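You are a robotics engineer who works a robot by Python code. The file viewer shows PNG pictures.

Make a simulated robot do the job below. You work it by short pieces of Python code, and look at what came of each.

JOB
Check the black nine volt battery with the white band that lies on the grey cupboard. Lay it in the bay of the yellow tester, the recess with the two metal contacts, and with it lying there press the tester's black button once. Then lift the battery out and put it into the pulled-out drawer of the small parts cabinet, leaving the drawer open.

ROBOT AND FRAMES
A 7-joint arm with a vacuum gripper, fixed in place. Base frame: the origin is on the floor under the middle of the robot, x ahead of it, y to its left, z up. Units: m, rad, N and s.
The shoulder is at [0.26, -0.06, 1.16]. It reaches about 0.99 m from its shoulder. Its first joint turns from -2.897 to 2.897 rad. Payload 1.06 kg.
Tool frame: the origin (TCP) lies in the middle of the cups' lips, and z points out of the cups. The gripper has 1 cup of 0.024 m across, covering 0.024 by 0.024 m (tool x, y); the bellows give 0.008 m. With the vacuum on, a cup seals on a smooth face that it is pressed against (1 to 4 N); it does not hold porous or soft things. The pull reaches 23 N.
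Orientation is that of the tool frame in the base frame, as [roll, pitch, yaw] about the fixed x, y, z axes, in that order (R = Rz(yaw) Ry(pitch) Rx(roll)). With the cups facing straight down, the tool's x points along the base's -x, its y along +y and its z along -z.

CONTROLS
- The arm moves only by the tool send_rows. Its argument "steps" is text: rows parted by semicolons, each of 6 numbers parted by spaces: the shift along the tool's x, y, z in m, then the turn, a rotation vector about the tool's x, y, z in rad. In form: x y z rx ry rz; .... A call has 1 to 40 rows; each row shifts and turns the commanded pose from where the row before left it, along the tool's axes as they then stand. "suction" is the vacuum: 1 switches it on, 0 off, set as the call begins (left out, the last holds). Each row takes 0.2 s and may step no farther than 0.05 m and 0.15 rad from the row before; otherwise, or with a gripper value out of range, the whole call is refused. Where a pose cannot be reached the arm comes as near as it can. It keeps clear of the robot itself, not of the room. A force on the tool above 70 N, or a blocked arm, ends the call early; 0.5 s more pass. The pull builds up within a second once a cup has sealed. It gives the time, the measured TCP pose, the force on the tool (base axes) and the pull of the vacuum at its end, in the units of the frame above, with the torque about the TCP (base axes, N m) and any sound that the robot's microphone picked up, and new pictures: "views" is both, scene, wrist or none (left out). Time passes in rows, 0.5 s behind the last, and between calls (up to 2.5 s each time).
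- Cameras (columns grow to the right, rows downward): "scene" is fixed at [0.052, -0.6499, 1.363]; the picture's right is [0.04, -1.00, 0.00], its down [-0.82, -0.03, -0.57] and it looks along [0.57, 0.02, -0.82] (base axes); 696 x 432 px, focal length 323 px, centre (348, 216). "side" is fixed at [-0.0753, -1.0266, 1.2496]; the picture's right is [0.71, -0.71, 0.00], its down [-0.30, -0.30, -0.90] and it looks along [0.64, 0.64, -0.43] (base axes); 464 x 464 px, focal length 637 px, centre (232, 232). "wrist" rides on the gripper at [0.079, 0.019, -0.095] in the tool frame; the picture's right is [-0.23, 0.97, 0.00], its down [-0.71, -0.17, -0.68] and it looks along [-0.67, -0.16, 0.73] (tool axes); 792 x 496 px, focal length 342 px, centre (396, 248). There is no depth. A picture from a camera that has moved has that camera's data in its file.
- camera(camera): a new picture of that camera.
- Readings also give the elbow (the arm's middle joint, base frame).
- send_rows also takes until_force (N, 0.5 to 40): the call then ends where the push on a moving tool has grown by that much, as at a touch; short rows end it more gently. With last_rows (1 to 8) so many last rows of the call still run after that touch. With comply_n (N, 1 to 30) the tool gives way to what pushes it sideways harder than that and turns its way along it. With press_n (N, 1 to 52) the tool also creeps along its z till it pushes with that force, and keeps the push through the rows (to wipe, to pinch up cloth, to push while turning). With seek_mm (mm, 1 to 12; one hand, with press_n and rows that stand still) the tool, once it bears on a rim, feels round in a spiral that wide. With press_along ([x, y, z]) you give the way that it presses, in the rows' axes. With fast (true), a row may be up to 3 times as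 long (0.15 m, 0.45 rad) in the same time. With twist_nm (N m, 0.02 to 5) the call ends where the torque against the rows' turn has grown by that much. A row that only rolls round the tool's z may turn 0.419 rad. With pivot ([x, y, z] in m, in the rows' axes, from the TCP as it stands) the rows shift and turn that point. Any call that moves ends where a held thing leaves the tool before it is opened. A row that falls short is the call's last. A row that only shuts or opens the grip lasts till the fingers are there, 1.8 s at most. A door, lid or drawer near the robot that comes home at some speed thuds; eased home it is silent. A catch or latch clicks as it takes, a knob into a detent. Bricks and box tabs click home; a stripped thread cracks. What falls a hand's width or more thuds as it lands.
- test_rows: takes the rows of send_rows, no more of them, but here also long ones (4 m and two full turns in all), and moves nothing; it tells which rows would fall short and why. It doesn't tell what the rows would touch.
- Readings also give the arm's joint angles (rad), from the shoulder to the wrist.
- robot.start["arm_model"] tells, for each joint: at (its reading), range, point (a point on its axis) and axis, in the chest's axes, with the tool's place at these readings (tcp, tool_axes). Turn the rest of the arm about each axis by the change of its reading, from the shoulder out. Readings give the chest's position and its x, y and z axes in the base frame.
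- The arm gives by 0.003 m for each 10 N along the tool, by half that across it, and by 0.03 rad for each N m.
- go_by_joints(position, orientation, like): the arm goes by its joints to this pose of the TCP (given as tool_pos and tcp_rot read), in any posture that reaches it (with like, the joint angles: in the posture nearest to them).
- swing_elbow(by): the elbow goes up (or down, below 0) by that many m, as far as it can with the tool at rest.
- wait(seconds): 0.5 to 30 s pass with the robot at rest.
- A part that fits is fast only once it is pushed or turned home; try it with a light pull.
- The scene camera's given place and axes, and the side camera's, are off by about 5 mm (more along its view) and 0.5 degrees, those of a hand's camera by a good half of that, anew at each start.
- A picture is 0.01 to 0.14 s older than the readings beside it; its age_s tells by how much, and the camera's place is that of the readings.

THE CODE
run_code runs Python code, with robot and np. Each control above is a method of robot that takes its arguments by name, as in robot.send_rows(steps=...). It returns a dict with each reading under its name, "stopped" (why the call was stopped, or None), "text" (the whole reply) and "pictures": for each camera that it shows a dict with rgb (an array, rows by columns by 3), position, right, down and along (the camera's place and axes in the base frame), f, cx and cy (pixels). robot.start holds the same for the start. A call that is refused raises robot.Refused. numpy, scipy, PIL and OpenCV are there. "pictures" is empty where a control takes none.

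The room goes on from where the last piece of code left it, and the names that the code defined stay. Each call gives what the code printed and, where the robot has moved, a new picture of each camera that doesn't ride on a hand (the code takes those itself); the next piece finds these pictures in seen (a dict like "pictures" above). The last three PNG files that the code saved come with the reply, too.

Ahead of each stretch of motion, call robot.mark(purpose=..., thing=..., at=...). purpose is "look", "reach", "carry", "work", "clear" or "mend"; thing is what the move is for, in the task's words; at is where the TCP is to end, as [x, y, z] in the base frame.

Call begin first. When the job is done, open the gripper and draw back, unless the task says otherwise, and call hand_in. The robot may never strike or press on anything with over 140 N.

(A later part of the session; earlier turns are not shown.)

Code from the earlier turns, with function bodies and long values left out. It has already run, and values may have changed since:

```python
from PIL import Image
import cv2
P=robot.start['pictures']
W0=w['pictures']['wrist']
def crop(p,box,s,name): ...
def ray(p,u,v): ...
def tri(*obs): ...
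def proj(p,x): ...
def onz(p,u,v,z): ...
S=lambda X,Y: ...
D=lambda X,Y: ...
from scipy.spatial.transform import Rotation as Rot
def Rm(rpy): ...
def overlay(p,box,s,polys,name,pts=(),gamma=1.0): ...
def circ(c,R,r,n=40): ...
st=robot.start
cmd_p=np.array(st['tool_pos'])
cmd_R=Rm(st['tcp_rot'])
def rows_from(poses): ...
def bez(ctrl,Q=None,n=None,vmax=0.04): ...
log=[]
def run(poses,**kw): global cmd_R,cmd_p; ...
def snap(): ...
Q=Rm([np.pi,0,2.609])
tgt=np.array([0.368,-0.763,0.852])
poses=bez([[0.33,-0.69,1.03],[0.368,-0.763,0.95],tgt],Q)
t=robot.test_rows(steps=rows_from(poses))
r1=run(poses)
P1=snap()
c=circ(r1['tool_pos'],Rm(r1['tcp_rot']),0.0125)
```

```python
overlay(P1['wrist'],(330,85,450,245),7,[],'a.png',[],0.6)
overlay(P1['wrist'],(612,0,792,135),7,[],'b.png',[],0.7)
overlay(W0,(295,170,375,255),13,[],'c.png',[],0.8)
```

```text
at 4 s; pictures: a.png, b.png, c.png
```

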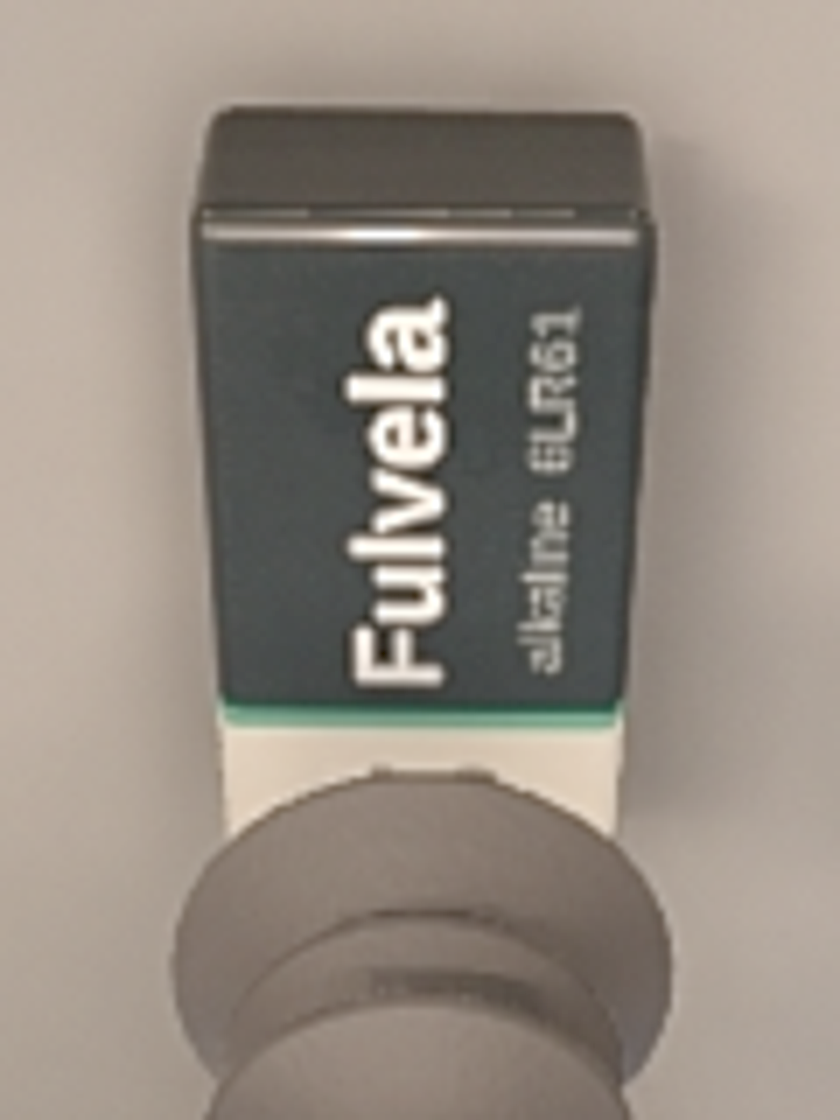

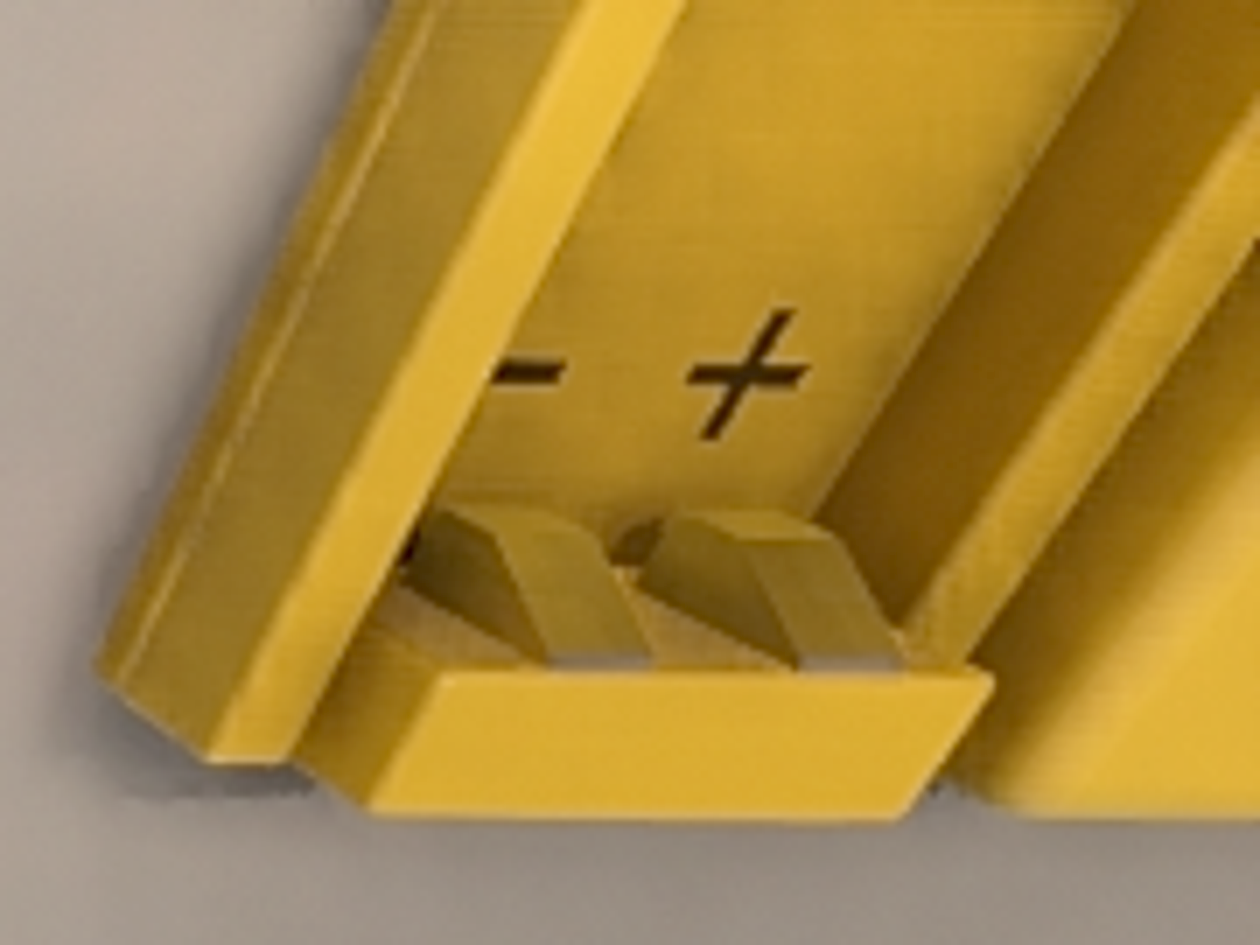

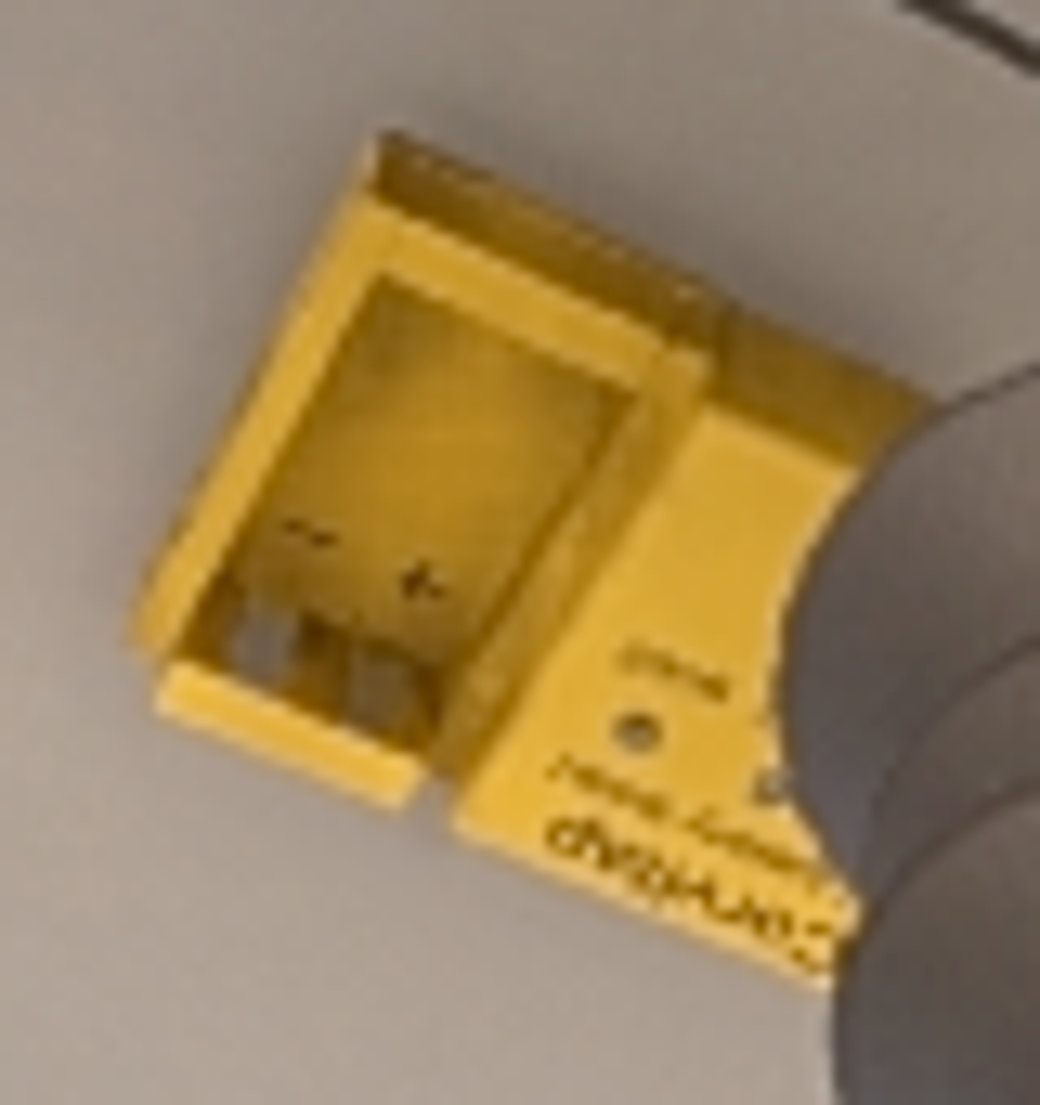

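```python
from scipy.optimize import least_squares
def mk(cam,p,x0,y0,s): return lambda X,Y:(cam,p,x0+X/s,y0+Y/s)
sd=mk('side',P['side'],250,290,12);sc=mk('scene',P['scene'],300,185,9);w0=mk('wrist',W0,295,170,13);w1=mk('wrist',P1['wrist'],612,0,7)
w1b=mk('wrist',P1['wrist'],330,85,7);sdb=mk('side',P['side'],320,320,9);w0b=mk('wrist',W0,180,120,5)
S5=mk('scene',P['scene'],260,90,5);D4=mk('side',P['side'],240,190,4);w1f=mk('wrist',P1['wrist'],0,0,2)
OBS={
'plus':[sd(664,655),sc(475,343),w0(421,583),w1(746,375)],
'minus':[sc(514,380),w0(310,533)],
'w_ib':[sd(757,467),sc(485,257),w0(428,765),w1(995,677)],
'w_ob':[sd(828,467),sc(505,243),w0(400,812),w1(902,819)],
'w_on':[sd(864,634),sc(592,322),w0(152,708),w1(366,815)],
'w_in':[sd(790,634),sc(572,337),w0(176,660),w1(443,673)],
'r_b':[sd(240,530),sc(316,408),w0(640,392)],
'r_n':[sd(252,700),sc(394,490),w0(383,272)],
'btn':[sd(320,265),sc(250,266)],
'led':[sd(564,358),sc(376,252),w0(637,731)],
'g_n':[w1b(219,724),sdb(478,862),w0b(186,428),sc(1087,566)],
'g_f':[w1b(624,729),sdb(438,703),w0b(284,464),sc(993,487)],
'br_n':[w1b(195,225),sdb(180,862),w0b(213,343),sc(982,660)],
'br_f':[w1b(652,230),sdb(150,707),w0b(313,381),sc(890,583)],
'bw_n':[sdb(586,862),w0b(177,459),sc(1121,526)],
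'bw_f':[sdb(541,703),w0b(274,494),sc(1029,452)],
'red':[S5(901,633),D4(819,806),w0b(164,659)],
'cab':[S5(440,314),D4(595,359),w1f(1357,782)],
'd1':[S5(104,217),D4(240,73)],'d2':[S5(224,317),D4(270,172)],'d3':[S5(428,187),D4(611,172)],'d2b':[S5(232,408),D4(256,322)],
}
def kn(cam,p,x,du,dv,sg):
    u=proj(p,x);return (cam,p,np.array(x),u[0]+du,u[1]+dv,sg)
KN=[kn('scene',P['scene'],st['tool_pos'],-35.5/9,-2/9,0.7),kn('side',P['side'],st['tool_pos'],14/8,0,0.7),
    kn('wrist',W0,st['tool_pos'],-67/8,-36/8,1.0),kn('side',P['side'],r1['tool_pos'],21/9,-12/9,0.5)]
CI={'scene':0,'side':1,'wrist':2}
def corr(cam,p,th):
    t=th[6*CI[cam]:6*CI[cam]+6];A=np.stack([p['right'],p['down'],p['along']],1)
    B=A@Rot.from_rotvec(t[3:]).as_matrix();q=dict(p)
    q['position']=p['position']+A@t[:3];q['right'],q['down'],q['along']=B.T;return q
def bundle():
    names=list(OBS);x0=np.concatenate([np.zeros(18)]+[tri(*[o[1:] for o in OBS[n]])[0] for n in names])
    sg=np.array([.004,.004,.007,.007,.007,.007]*2+[.0025,.0025,.004,.004,.004,.004])
    def f(x):
        r=[x[:18]/sg]
        for i,n in enumerate(names):
            for cam,p,u,v in OBS[n]: r.append((proj(corr(cam,p,x),x[18+3*i:21+3*i])-[u,v])/0.5)
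        for cam,p,X,u,v,s in KN: r.append((proj(corr(cam,p,x),X)-[u,v])/s)
        return np.concatenate(r)
    s=least_squares(f,x0,x_scale=0.003,loss='soft_l1')
    print('rms',np.sqrt(np.mean(s.fun[18:]**2)),'known',s.fun[-2*len(KN):]);print(s.x[:18].reshape(3,6))
    return s.x[:18],{n:s.x[18+3*i:21+3*i] for i,n in enumerate(names)}
TH,X=bundle()
ang=np.radians(-43.8);ea=np.array([np.cos(ang),np.sin(ang),0]);eb=np.array([-np.sin(ang),np.cos(ang),0]);ez=np.array([0,0,1.])
ab=lambda x:np.round(1000*np.array([np.dot(x,ea),np.dot(x,eb),x[2]]),1)
fromab=lambda a,b,z:(a*ea+b*eb+z*ez)/1000
for n in X:print(n,X[n],ab(X[n]))
print('tcp',ab(np.array(r1['tool_pos'])))
```

```text
rms 8.611808006294007 known [-0.205   0.1385  0.1944  0.242  -0.0882 -0.2462  0.6772 -0.3659]
[[ 0.0015 -0.001   0.0058 -0.0026  0.0002 -0.0023]
 [ 0.0008  0.0017 -0.0009  0.0014 -0.0044  0.0047]
 [ 0.0033  0.0012  0.0058 -0.0012 -0.0025  0.0039]]
plus [ 0.4217 -0.6455  0.8052] [ 751.1 -174.   805.2]
minus [ 0.4136 -0.6553  0.8039] [ 752.  -186.7  803.9]
w_ib [ 0.4337 -0.647   0.8219] [ 760.8 -166.8  821.9]
w_ob [ 0.4387 -0.652   0.8223] [ 767.9 -167.   822.3]
w_on [ 0.4187 -0.6721  0.8223] [ 767.4 -195.3  822.3]
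w_in [ 0.4136 -0.6671  0.8223] [ 760.2 -195.3  822.3]
r_b [ 0.398  -0.6112  0.8144] [ 710.3 -165.6  814.4]
r_n [ 0.378  -0.6307  0.8144] [ 709.4 -193.6  814.4]
btn [ 0.4278 -0.5952  0.8248] [ 720.7 -133.5  824.8]
led [ 0.4333 -0.623   0.8237] [ 743.9 -149.7  823.7]
g_n [ 0.3643 -0.7781  0.816 ] [ 801.5 -309.5  816. ]
g_f [ 0.3829 -0.7599  0.8157] [ 802.3 -283.5  815.7]
br_n [ 0.3418 -0.755   0.8158] [ 769.3 -308.3  815.8]
br_f [ 0.3597 -0.7372  0.8157] [ 769.8 -283.2  815.7]
bw_n [ 0.3731 -0.7863  0.8158] [ 813.5 -309.3  815.8]
bw_f [ 0.3913 -0.7682  0.8157] [ 814.1 -283.6  815.7]
red [ 0.4262 -0.8185  0.8331] [ 874.1 -295.8  833.1]
cab [ 0.4704 -0.7194  0.8927] [ 837.4 -193.7  892.7]
d1 [ 0.6108 -0.4779  0.8714] [771.7  77.8 871.4]
d2 [ 0.5531 -0.5389  0.8702] [772.2  -6.1 870.2]
d3 [ 0.6379 -0.621   0.8693] [890.2  -6.7 869.3]
d2b [ 0.5546 -0.5352  0.8098] [770.8  -2.4 809.8]
tcp [ 793.2 -295.8  853.3]
at 4 s; pictures: none, as the robot has not moved
```

```python
OBS['cab']=OBS['cab'][:2]
TH,X=bundle()
for n in X:print(n,X[n],ab(X[n]))
```

```text
rms 0.3971526664164837 known [-0.1122  0.0714  0.3288  0.0212 -0.0054 -0.2844  0.4869 -0.2692]
[[ 0.0012 -0.0014  0.0058 -0.0033  0.0007 -0.0039]
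 [ 0.0004  0.0004 -0.0008 -0.0007 -0.0039  0.0039]
 [ 0.0033  0.0012  0.0062 -0.0008 -0.003   0.0034]]
plus [ 0.4218 -0.6458  0.8049] [ 751.4 -174.2  804.9]
minus [ 0.4134 -0.6554  0.804 ] [ 752.  -186.9  804. ]
w_ib [ 0.4338 -0.6473  0.8216] [ 761.1 -167.   821.6]
w_ob [ 0.4387 -0.6523  0.822 ] [ 768.1 -167.1  822. ]
w_on [ 0.4187 -0.6724  0.8221] [ 767.6 -195.5  822.1]
w_in [ 0.4136 -0.6674  0.8221] [ 760.4 -195.4  822.1]
r_b [ 0.398  -0.6114  0.8142] [ 710.4 -165.8  814.2]
r_n [ 0.378  -0.6309  0.8143] [ 709.5 -193.7  814.3]
btn [ 0.4279 -0.5952  0.8243] [ 720.8 -133.4  824.3]
led [ 0.4333 -0.6231  0.8235] [ 744.  -149.9  823.5]
g_n [ 0.3644 -0.7782  0.8159] [ 801.6 -309.5  815.9]
g_f [ 0.3829 -0.76    0.8157] [ 802.4 -283.5  815.7]
br_n [ 0.3419 -0.7551  0.8158] [ 769.4 -308.4  815.8]
br_f [ 0.3597 -0.7374  0.8157] [ 770.  -283.3  815.7]
bw_n [ 0.3732 -0.7864  0.8158] [ 813.7 -309.3  815.8]
bw_f [ 0.3914 -0.7683  0.8157] [ 814.3 -283.6  815.7]
red [ 0.4263 -0.8186  0.8332] [ 874.3 -295.8  833.2]
cab [ 0.63   -0.6273  0.8003] [888.9 -16.7 800.3]
d1 [ 0.6114 -0.4775  0.8704] [771.8  78.5 870.4]
d2 [ 0.5535 -0.5386  0.8695] [772.3  -5.6 869.5]
d3 [ 0.6385 -0.6207  0.8686] [890.5  -6.  868.6]
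d2b [ 0.5551 -0.535   0.8089] [771.   -1.9 808.9]
at 4 s; pictures: none, as the robot has not moved
```

```python
off=np.array(r1['tool_pos'])-cmd_p
g=fromab(792.4,-296.3,815.8)-off
zs=[33,28,23,18,13,8.5,5,2.5,1,-0.3,-1.5,-2.5,-3.5,-4.5]
p0=cmd_p.copy();poses=[]
for i,z in enumerate(zs):
    k=min(1,(i+1)/4);q=p0*(1-k)+g*k;q[2]=g[2]+z/1000;poses.append((q,cmd_R))
robot.mark(purpose='reach',thing='black nine volt battery',at=[float(a) for a in g])
r2=run(poses,suction=1,until_force=2.5)
print(ab(np.array(r2['tool_pos'])))
P2=snap()
overlay(P2['wrist'],(300,120,480,340),5,[],'a.png',[],0.7)
overlay(P2['side'],(320,320,410,440),9,[],'b.png',[],0.7)
```

```text
time: 6.9
tool_pos: [0.3658, -0.7624, 0.8176]
tcp_rot: [3.139, -0.002, 2.613]
force: [0.3, 0.9, 1.2]
torque: [-0.04, 0.02, 0.0]
pull: 22.9
joint angles: [1.323, 1.3, -0.005, 1.004, 0.007, 0.841, -0.801]
elbow: [0.3606, -0.4578, 1.232]
joints allow a turn about the tool's z of: [4.189, -2.793]
chest position: [0.2609, -0.0012, 1.1597]
chest axes: [[1.0, 0.0, -0.0007], [0.0, 1.0, 0.0008], [0.0007, -0.0008, 1.0]]
stopped in row 11: the force on the tool changed by as much as was asked; the commanded pose now lies on the row's line, as far along as the tool got
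cmd [ 0.3671 -0.7628  0.81  ] stopped stopped in row 11: the force on the tool changed by as much as was asked; the commanded pose now lies on the row's line, as far along as the tool got
[ 791.7 -297.1  817.6]
at 7 s; pictures: scene, side, a.png, b.png
```

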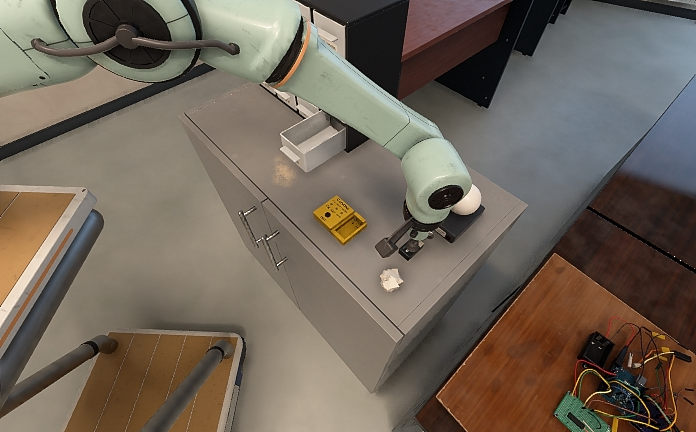

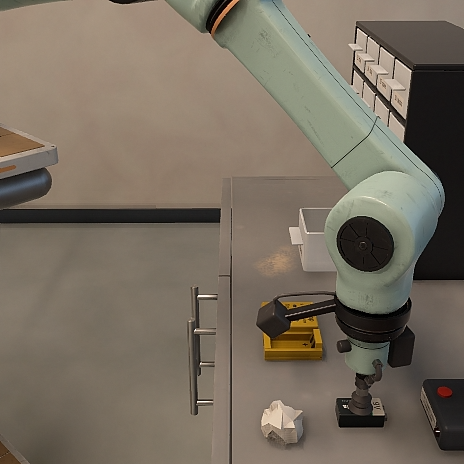

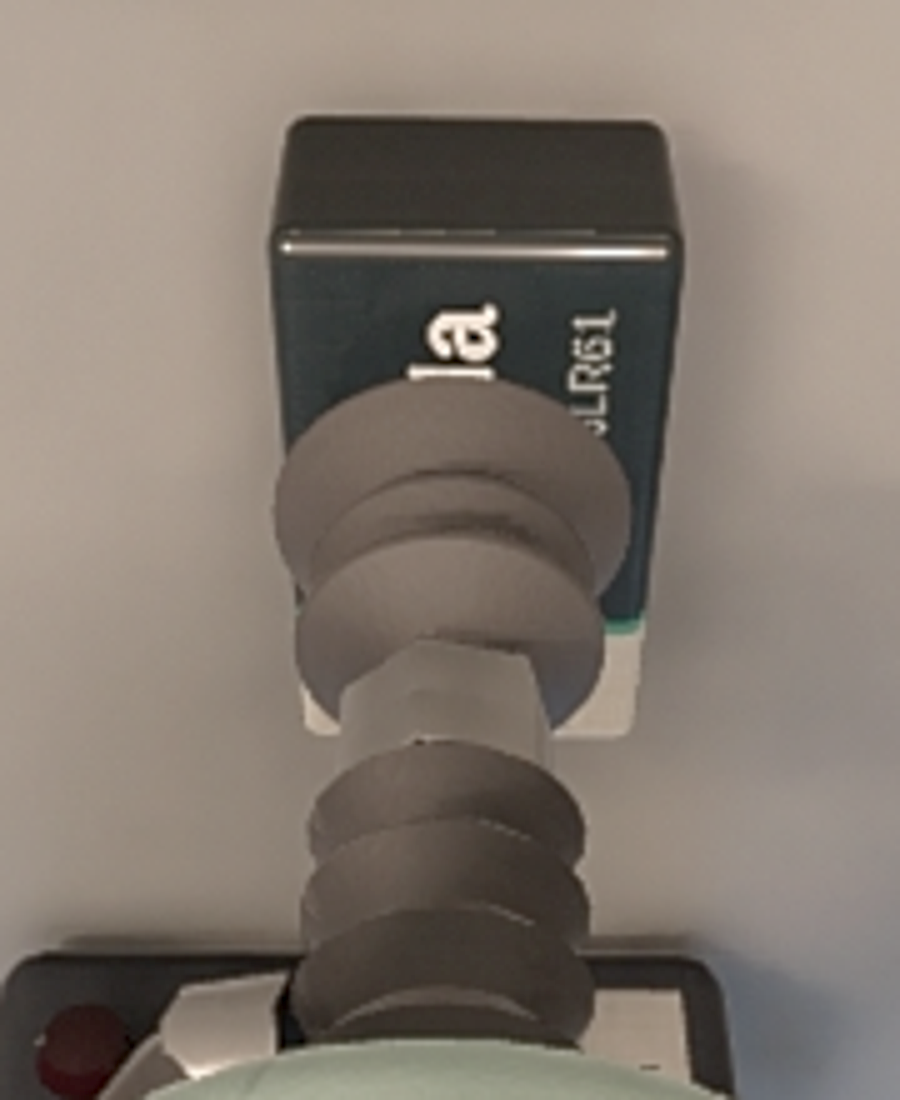

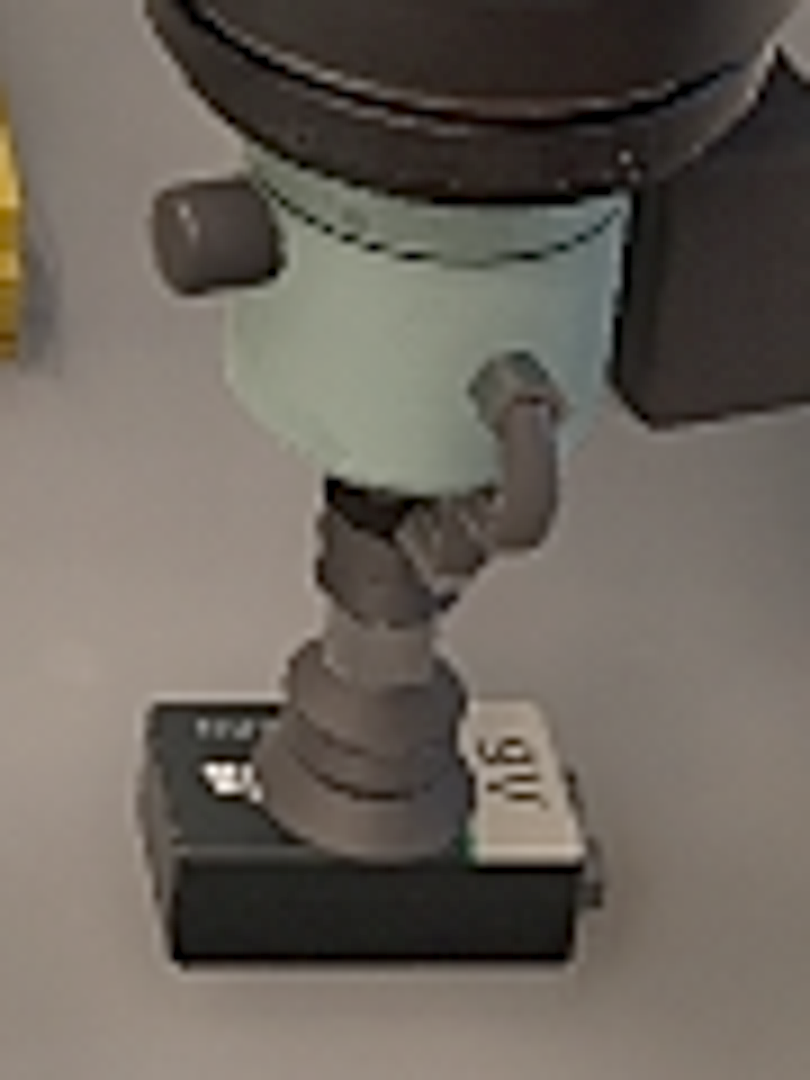

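```python
cmd_p[2]=0.8170
tg=fromab(733.1,-181.6,846)-np.array([-0.0006,0.0004,0.001])
robot.mark(purpose='carry',thing='battery to the bay of the yellow tester',at=[float(tg[0]),float(tg[1]),0.822])
poses=bez([cmd_p+[0,0,0.07],tg+[0,0,0.05],tg],n=10)
r3=run(poses)
print(ab(np.array(r3['tool_pos'])),ab(cmd_p))
P3=snap()
overlay(P3['wrist'],(290,70,570,340),4,[],'a.png',[],0.7)
overlay(P3['side'],(250,270,340,370),11,[],'b.png',[],0.7)
```

```text
time: 9.5
tool_pos: [0.4025, -0.6394, 0.8458]
tcp_rot: [3.139, -0.002, 2.613]
force: [0.5, 0.0, -0.7]
torque: [0.0, 0.02, 0.03]
pull: 22.3
joint angles: [1.173, 1.031, -0.063, 1.569, 0.106, 0.548, -0.768]
elbow: [0.4039, -0.4069, 1.3385]
joints allow a turn about the tool's z of: [4.363, -3.142]
chest position: [0.2609, -0.0011, 1.1597]
chest axes: [[1.0, 0.0001, -0.0007], [-0.0001, 1.0, 0.0008], [0.0007, -0.0008, 1.0]]
cmd [ 0.404  -0.6389  0.845 ] stopped None
[ 733.1 -182.9  845.8] [ 733.8 -181.5  845. ]
at 10 s; pictures: scene, side, a.png, b.png
```

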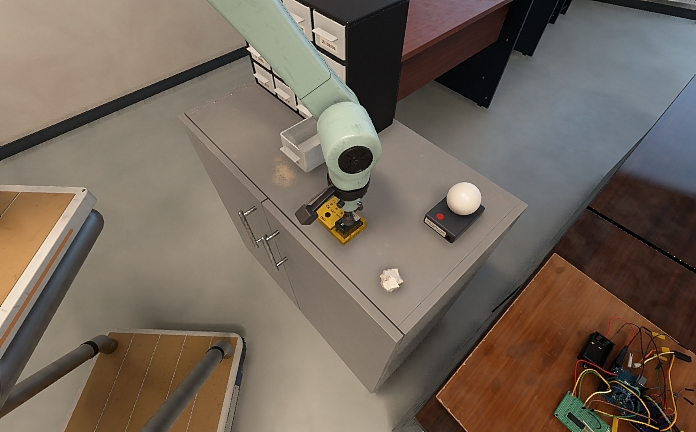

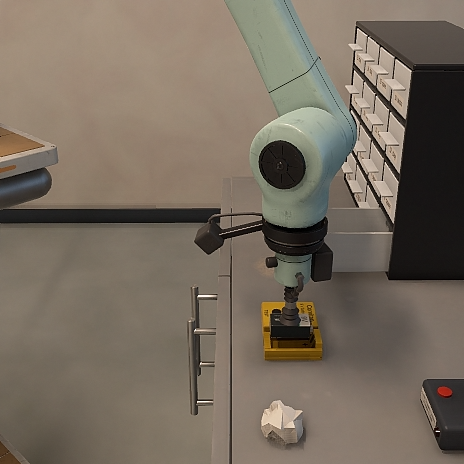

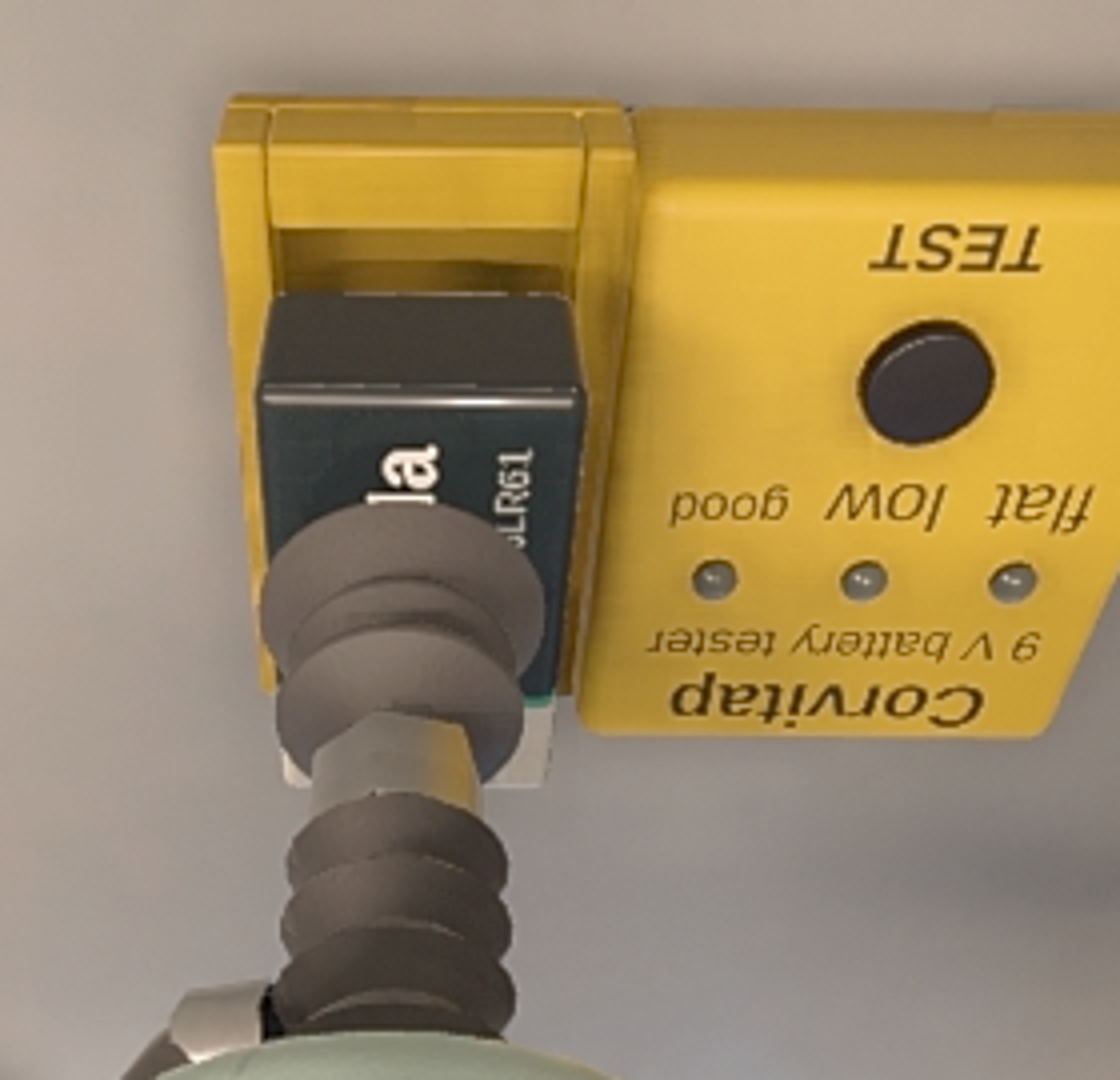

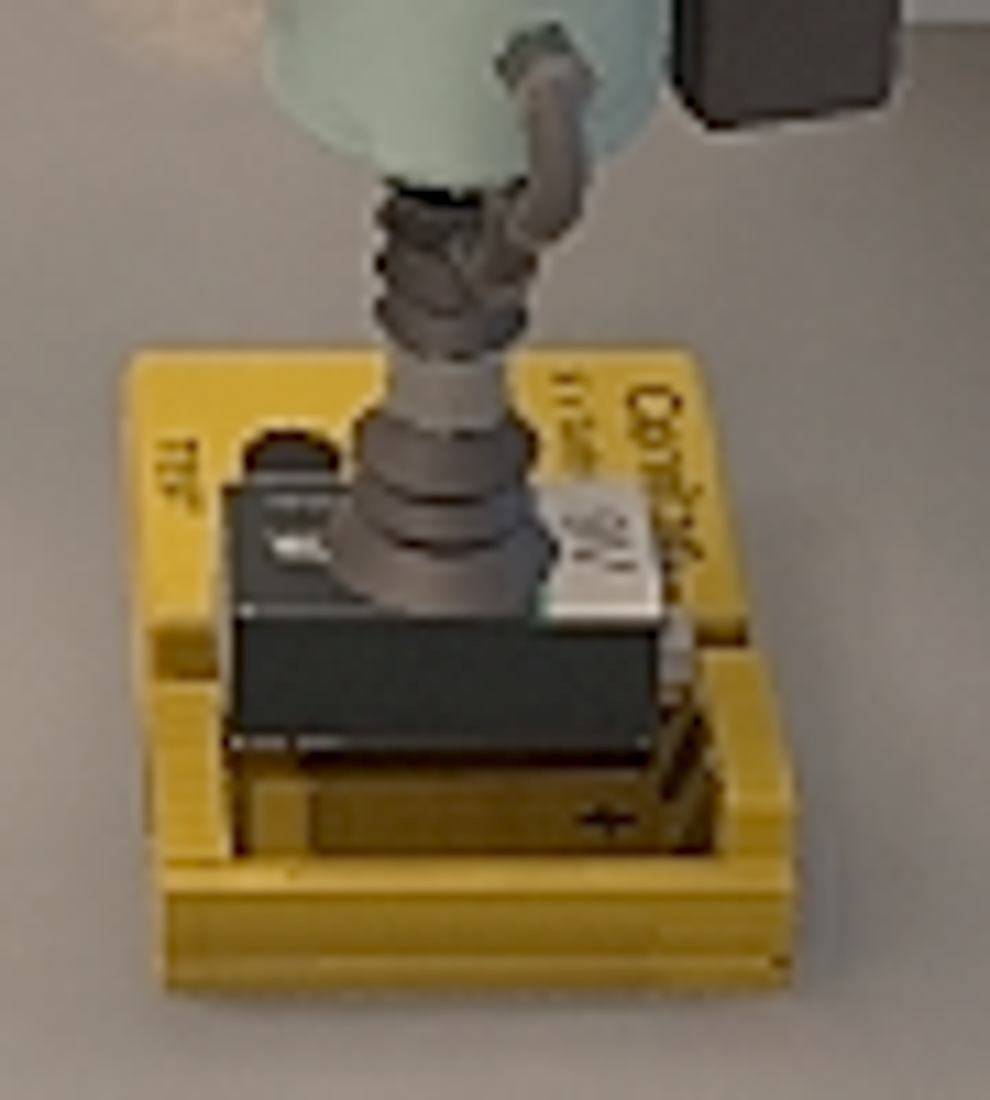

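```python
w3=mk('wrist',P3['wrist'],290,70,4);s3=mk('side',P['side'],250,270,11);w2=mk('wrist',P2['wrist'],300,120,5)
OBS['r_n'].append(w3(272,226));OBS['r_b'].append(w3(579,230));OBS['led'].append(w3(714,580));OBS['btn'].append(w3(929,389))
OBS['o_n']=[w3(213,145),s3(163,893),w0(366,192),sc(390,529)]
KN.append(kn('side',P['side'],r2['tool_pos'],0,0,0.5));KN[-1]=KN[-1][:3]+(320+365/9,320+785/9,0.6)
TH,X=bundle()
for n in X:print(n,ab(X[n]))
Wc=corr('wrist',P3['wrist'],TH);Sc=corr('side',P3['side'],TH)
zt=r3['tool_pos'][2]
for nm,(u,v),z in [('bot n',(272,294),zt-.0172),('bot f',(569,297),zt-.0172),('top n',(256,390),zt-.001),('top f',(588,395),zt-.001),('w n',(283,786),zt-.0005),('w f',(549,789),zt-.0005)]:
    print(nm,ab(onz(Wc,*w3(u,v)[2:],z)))
for nm,(u,v) in [('r_n',(272,226)),('r_b',(579,230)),('o_n',(213,145)),('o_b',(636,150))]:
    print(nm,ab(onz(Wc,*w3(u,v)[2:],X['r_n'][2])))
def onb(p,u,v,b):
    o,d=ray(p,u,v);return o+d*(b/1000-o@eb)/(d@eb)
for nm,(u,v),b in [('rear bot',(231,748),-194.5),('rear top',(231,612),-194.5),('white',(660,617),-194.5),('term',(692,660),-189),('r_n',(232,860),-194.5),('wall',(724,802),-194.5)]:
    print(nm,ab(onb(Sc,*s3(u,v)[2:],b)))
```

```text
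rms 0.44062977991006647 known [-0.1922  0.4045  0.0009  0.1324  0.2313 -0.2848  0.6009  0.3342  0.2924
 -1.2251]
[[ 0.0007  0.0003  0.0059  0.0008  0.002   0.0004]
 [-0.0022  0.0029 -0.0003  0.0038  0.0005  0.0043]
 [ 0.0033  0.0007  0.0057 -0.0055 -0.0037  0.0098]]
plus [ 751.9 -174.1  805.8]
minus [ 752.5 -186.7  804.9]
w_ib [ 761.5 -167.   822.6]
w_ob [ 768.6 -167.2  822.9]
w_on [ 767.9 -195.5  823. ]
w_in [ 760.7 -195.4  823. ]
r_b [ 711.1 -165.3  815. ]
r_n [ 710.1 -193.7  815.4]
btn [ 721.9 -133.1  825.8]
led [ 744.7 -149.8  824.8]
g_n [ 801.4 -309.5  816.4]
g_f [ 802.3 -283.6  816.3]
br_n [ 769.2 -308.2  816.2]
br_f [ 769.9 -283.1  816.2]
bw_n [ 813.5 -309.5  816.3]
bw_f [ 814.2 -283.8  816.4]
red [ 874.  -296.3  833.9]
cab [890.  -17.3 802.2]
d1 [773.3  78.  872.4]
d2 [773.4  -6.  871.1]
d3 [891.4  -6.9 870.4]
d2b [772.2  -2.1 810.7]
o_n [ 702.9 -198.4  814.8]
bot n [ 710.3 -192.7  828.6]
bot f [ 711.  -167.3  828.6]
top n [ 710.2 -192.7  844.8]
top f [ 711.  -167.2  844.8]
w n [ 753.6 -194.2  845.3]
w f [ 754.5 -168.   845.3]
r_n [ 710.2 -193.7  815.4]
r_b [ 710.9 -165.3  815.4]
o_n [ 702.7 -198.3  815.4]
o_b [ 703.7 -160.7  815.4]
rear bot [ 709.7 -194.5  830. ]
rear top [ 709.3 -194.5  846.7]
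white [ 753.2 -194.5  845.3]
term [ 757.7 -189.   836.2]
r_n [ 710.1 -194.5  816.1]
wall [ 761.  -194.5  822.4]
at 10 s; pictures: none, as the robot has not moved
```

```python
p0=cmd_p.copy();g=p0+fromab(1.5,0.5,0)
zs=[843,840.5,838,835.5,833.5,832,830.5,829,827.5,826,824.5,823.2,822,821,820.2]
poses=[]
for i,z in enumerate(zs):
    k=min(1,(i+1)/2);q=p0*(1-k)+g*k;q[2]=z/1000;poses.append((q,cmd_R))
robot.mark(purpose='carry',thing='battery into the bay of the yellow tester',at=[float(g[0]),float(g[1]),0.822])
r4=run(poses,until_force=5)
print(ab(np.array(r4['tool_pos'])))
P4=snap()
overlay(P4['wrist'],(290,100,590,360),4,[],'a.png',[],0.7)
overlay(P4['side'],(250,270,340,370),11,[],'b.png',[],0.7)
```

```text
time: 12.7
tool_pos: [0.4045, -0.6398, 0.8222]
tcp_rot: [3.141, 0.0, 2.613]
force: [0.7, -2.5, 2.8]
torque: [0.01, -0.07, 0.01]
pull: 23.1
joint angles: [1.175, 1.08, -0.058, 1.545, 0.105, 0.522, -0.764]
elbow: [0.4041, -0.4164, 1.3186]
joints allow a turn about the tool's z of: [4.363, -3.142]
chest position: [0.2609, -0.001, 1.1597]
chest axes: [[1.0, 0.0, -0.0007], [0.0, 1.0, 0.0007], [0.0007, -0.0007, 1.0]]
cmd [ 0.4055 -0.6396  0.8202] stopped None
[ 734.8 -181.8  822.2]
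at 13 s; pictures: scene, side, a.png, b.png
```

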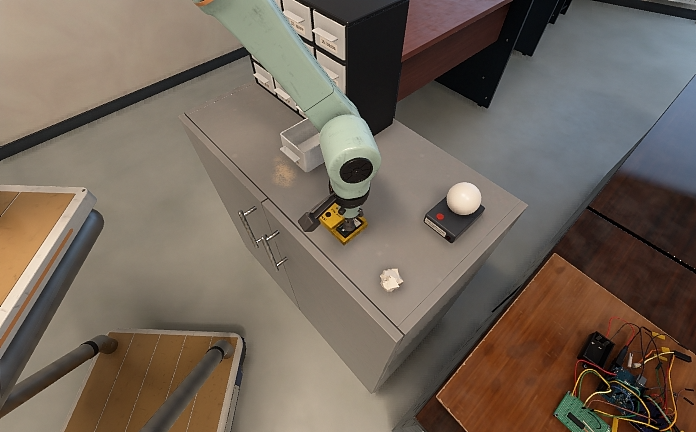

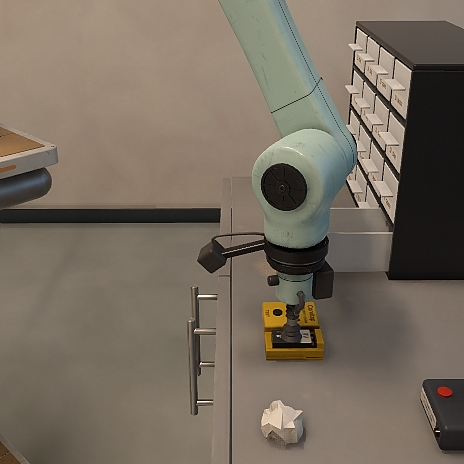

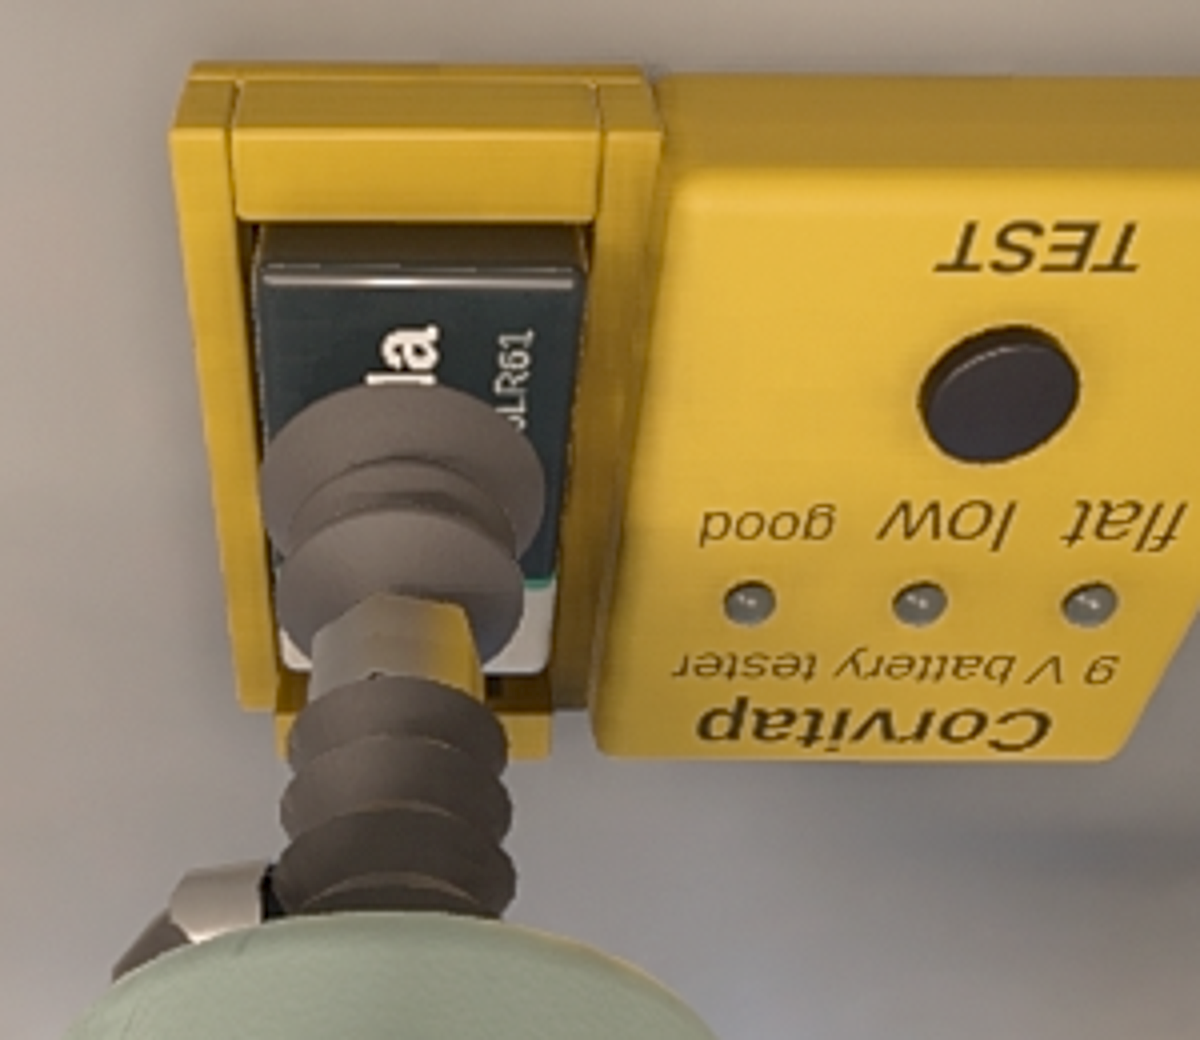

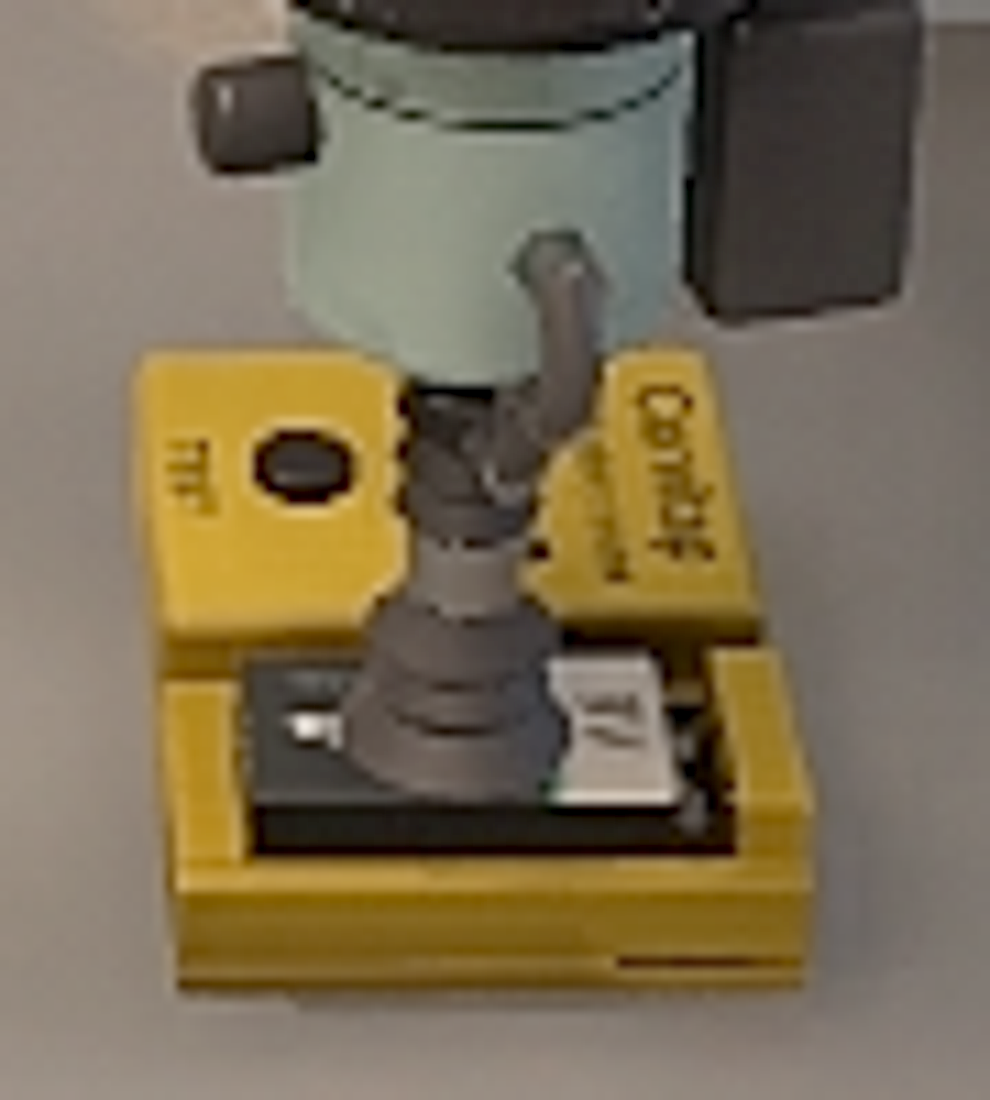

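```python
Wc=corr('wrist',P4['wrist'],TH);Sc=corr('side',P4['side'],TH)
w4=mk('wrist',P4['wrist'],290,100,4)
btn,e=tri((Wc,*w4(1002,402)[2:]),(Sc,*s3(304,462)[2:]));print(ab(btn),e)
seat_cmd=cmd_p.copy();seat_meas=np.array(r4['tool_pos'])
robot.mark(purpose='clear',thing='battery in the bay',at=[float(a) for a in seat_meas])
r5=run([(cmd_p+[0,0,0.0003],cmd_R),(cmd_p+[0,0,0.0008],cmd_R)],suction=0)
if r5['pull']<2:
    tg=fromab(723.1+0.6,-133.1+1.0,832)
    robot.mark(purpose='reach',thing="tester's black button",at=[float(tg[0]),float(tg[1]),0.827])
    r6=run(bez([cmd_p+[0,0,0.03],tg+[0,0,0.02],tg],n=7))
    print(ab(np.array(r6['tool_pos'])))
    P6=snap()
    overlay(P6['wrist'],(170,80,500,360),4,[],'a.png',[],0.7)
    overlay(P6['side'],(250,270,340,370),11,[],'b.png',[],0.7)
```

```text
[ 722.8 -132.1  824.7] [0.0, 0.0]
time: 13.7
tool_pos: [0.4054, -0.6407, 0.8206]
tcp_rot: [3.138, -0.003, 2.604]
force: [0.0, 0.1, 0.5]
torque: [0.04, 0.0, 0.0]
pull: 0.0
joint angles: [1.171, 1.08, -0.059, 1.545, 0.108, 0.522, -0.756]
elbow: [0.4077, -0.4147, 1.3198]
joints allow a turn about the tool's z of: [4.363, -3.142]
chest position: [0.2613, -0.0022, 1.159]
chest axes: [[1.0, 0.0, -0.0009], [0.0, 1.0, 0.0014], [0.0009, -0.0014, 1.0]]
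cmd [ 0.4055 -0.6396  0.821 ] stopped None
time: 15.7
tool_pos: [0.431, -0.5963, 0.8331]
tcp_rot: [3.138, -0.003, 2.604]
force: [0.4, -0.3, -0.5]
torque: [-0.01, 0.0, 0.0]
pull: 0.0
joint angles: [1.091, 1.012, -0.072, 1.682, 0.14, 0.454, -0.719]
elbow: [0.4291, -0.3901, 1.3456]
joints allow a turn about the tool's z of: [4.363, -3.316]
chest position: [0.2614, -0.0021, 1.159]
chest axes: [[1.0, 0.0001, -0.001], [-0.0001, 1.0, 0.0014], [0.001, -0.0014, 1.0]]
cmd [ 0.4309 -0.5962  0.832 ] stopped None
[ 723.8 -132.1  833.1]
at 16 s; pictures: scene, side, a.png, b.png
```

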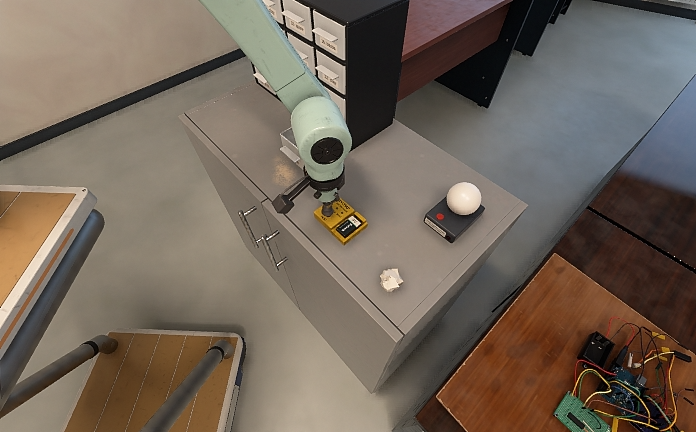

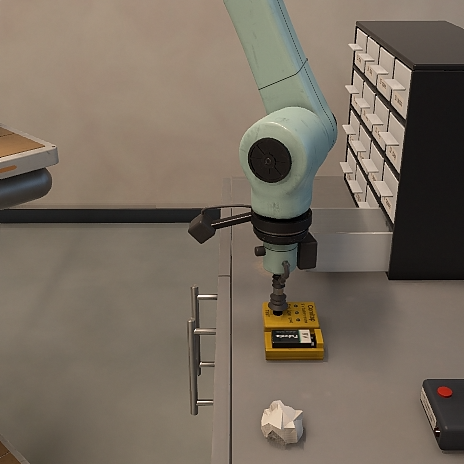

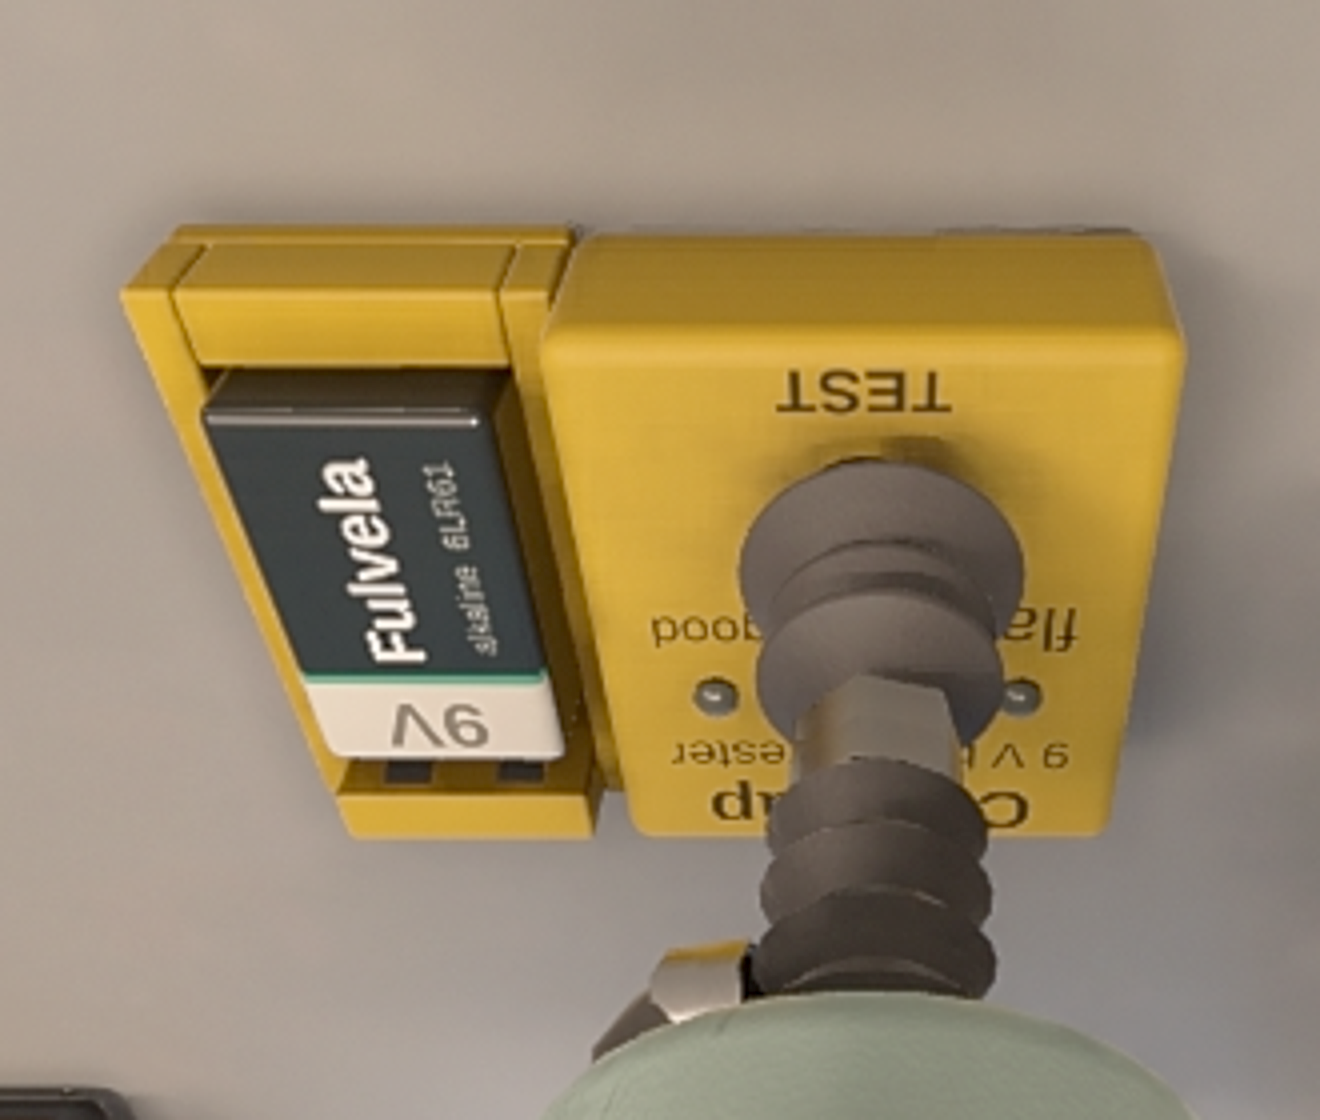

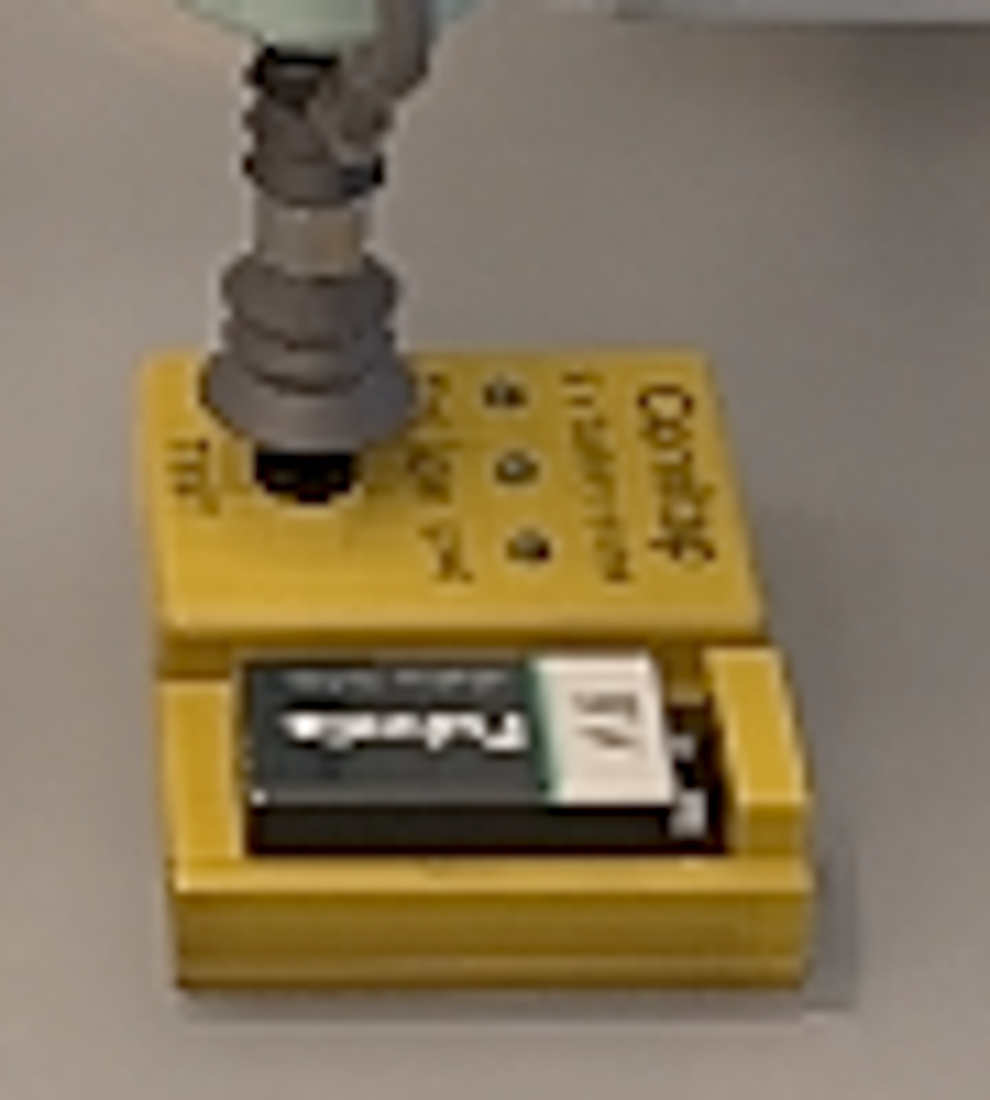

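```python
p0=cmd_p.copy();g=p0+fromab(-0.5,-0.8,0)
zs=[830,827.5,825.3,823.7,822.3,821.1,820.3]
poses=[]
for i,z in enumerate(zs):
    k=min(1,(i+1)/2);q=p0*(1-k)+g*k;q[2]=z/1000;poses.append((q,cmd_R))
robot.mark(purpose='work',thing="tester's black button",at=[float(g[0]),float(g[1]),0.823])
r7=run(poses,until_force=14)
print(ab(np.array(r7['tool_pos'])))
P7=snap()
overlay(P7['wrist'],(170,80,500,360),4,[],'a.png',[],0.8)
overlay(P7['side'],(250,270,340,370),11,[],'b.png',[],0.8)
```

```text
time: 17.4
tool_pos: [0.4298, -0.5973, 0.822]
tcp_rot: [3.14, -0.003, 2.604]
force: [0.7, 0.6, 1.9]
torque: [0.0, -0.04, -0.04]
pull: 0.0
joint angles: [1.096, 1.037, -0.068, 1.672, 0.14, 0.44, -0.719]
elbow: [0.4258, -0.3992, 1.332]
joints allow a turn about the tool's z of: [4.363, -3.316]
chest position: [0.2614, -0.002, 1.159]
chest axes: [[1.0, 0.0, -0.0009], [0.0, 1.0, 0.0013], [0.0009, -0.0013, 1.0]]
cmd [ 0.43   -0.5965  0.8203] stopped None
[ 723.6 -133.6  822. ]
at 17 s; pictures: scene, side, a.png, b.png
```

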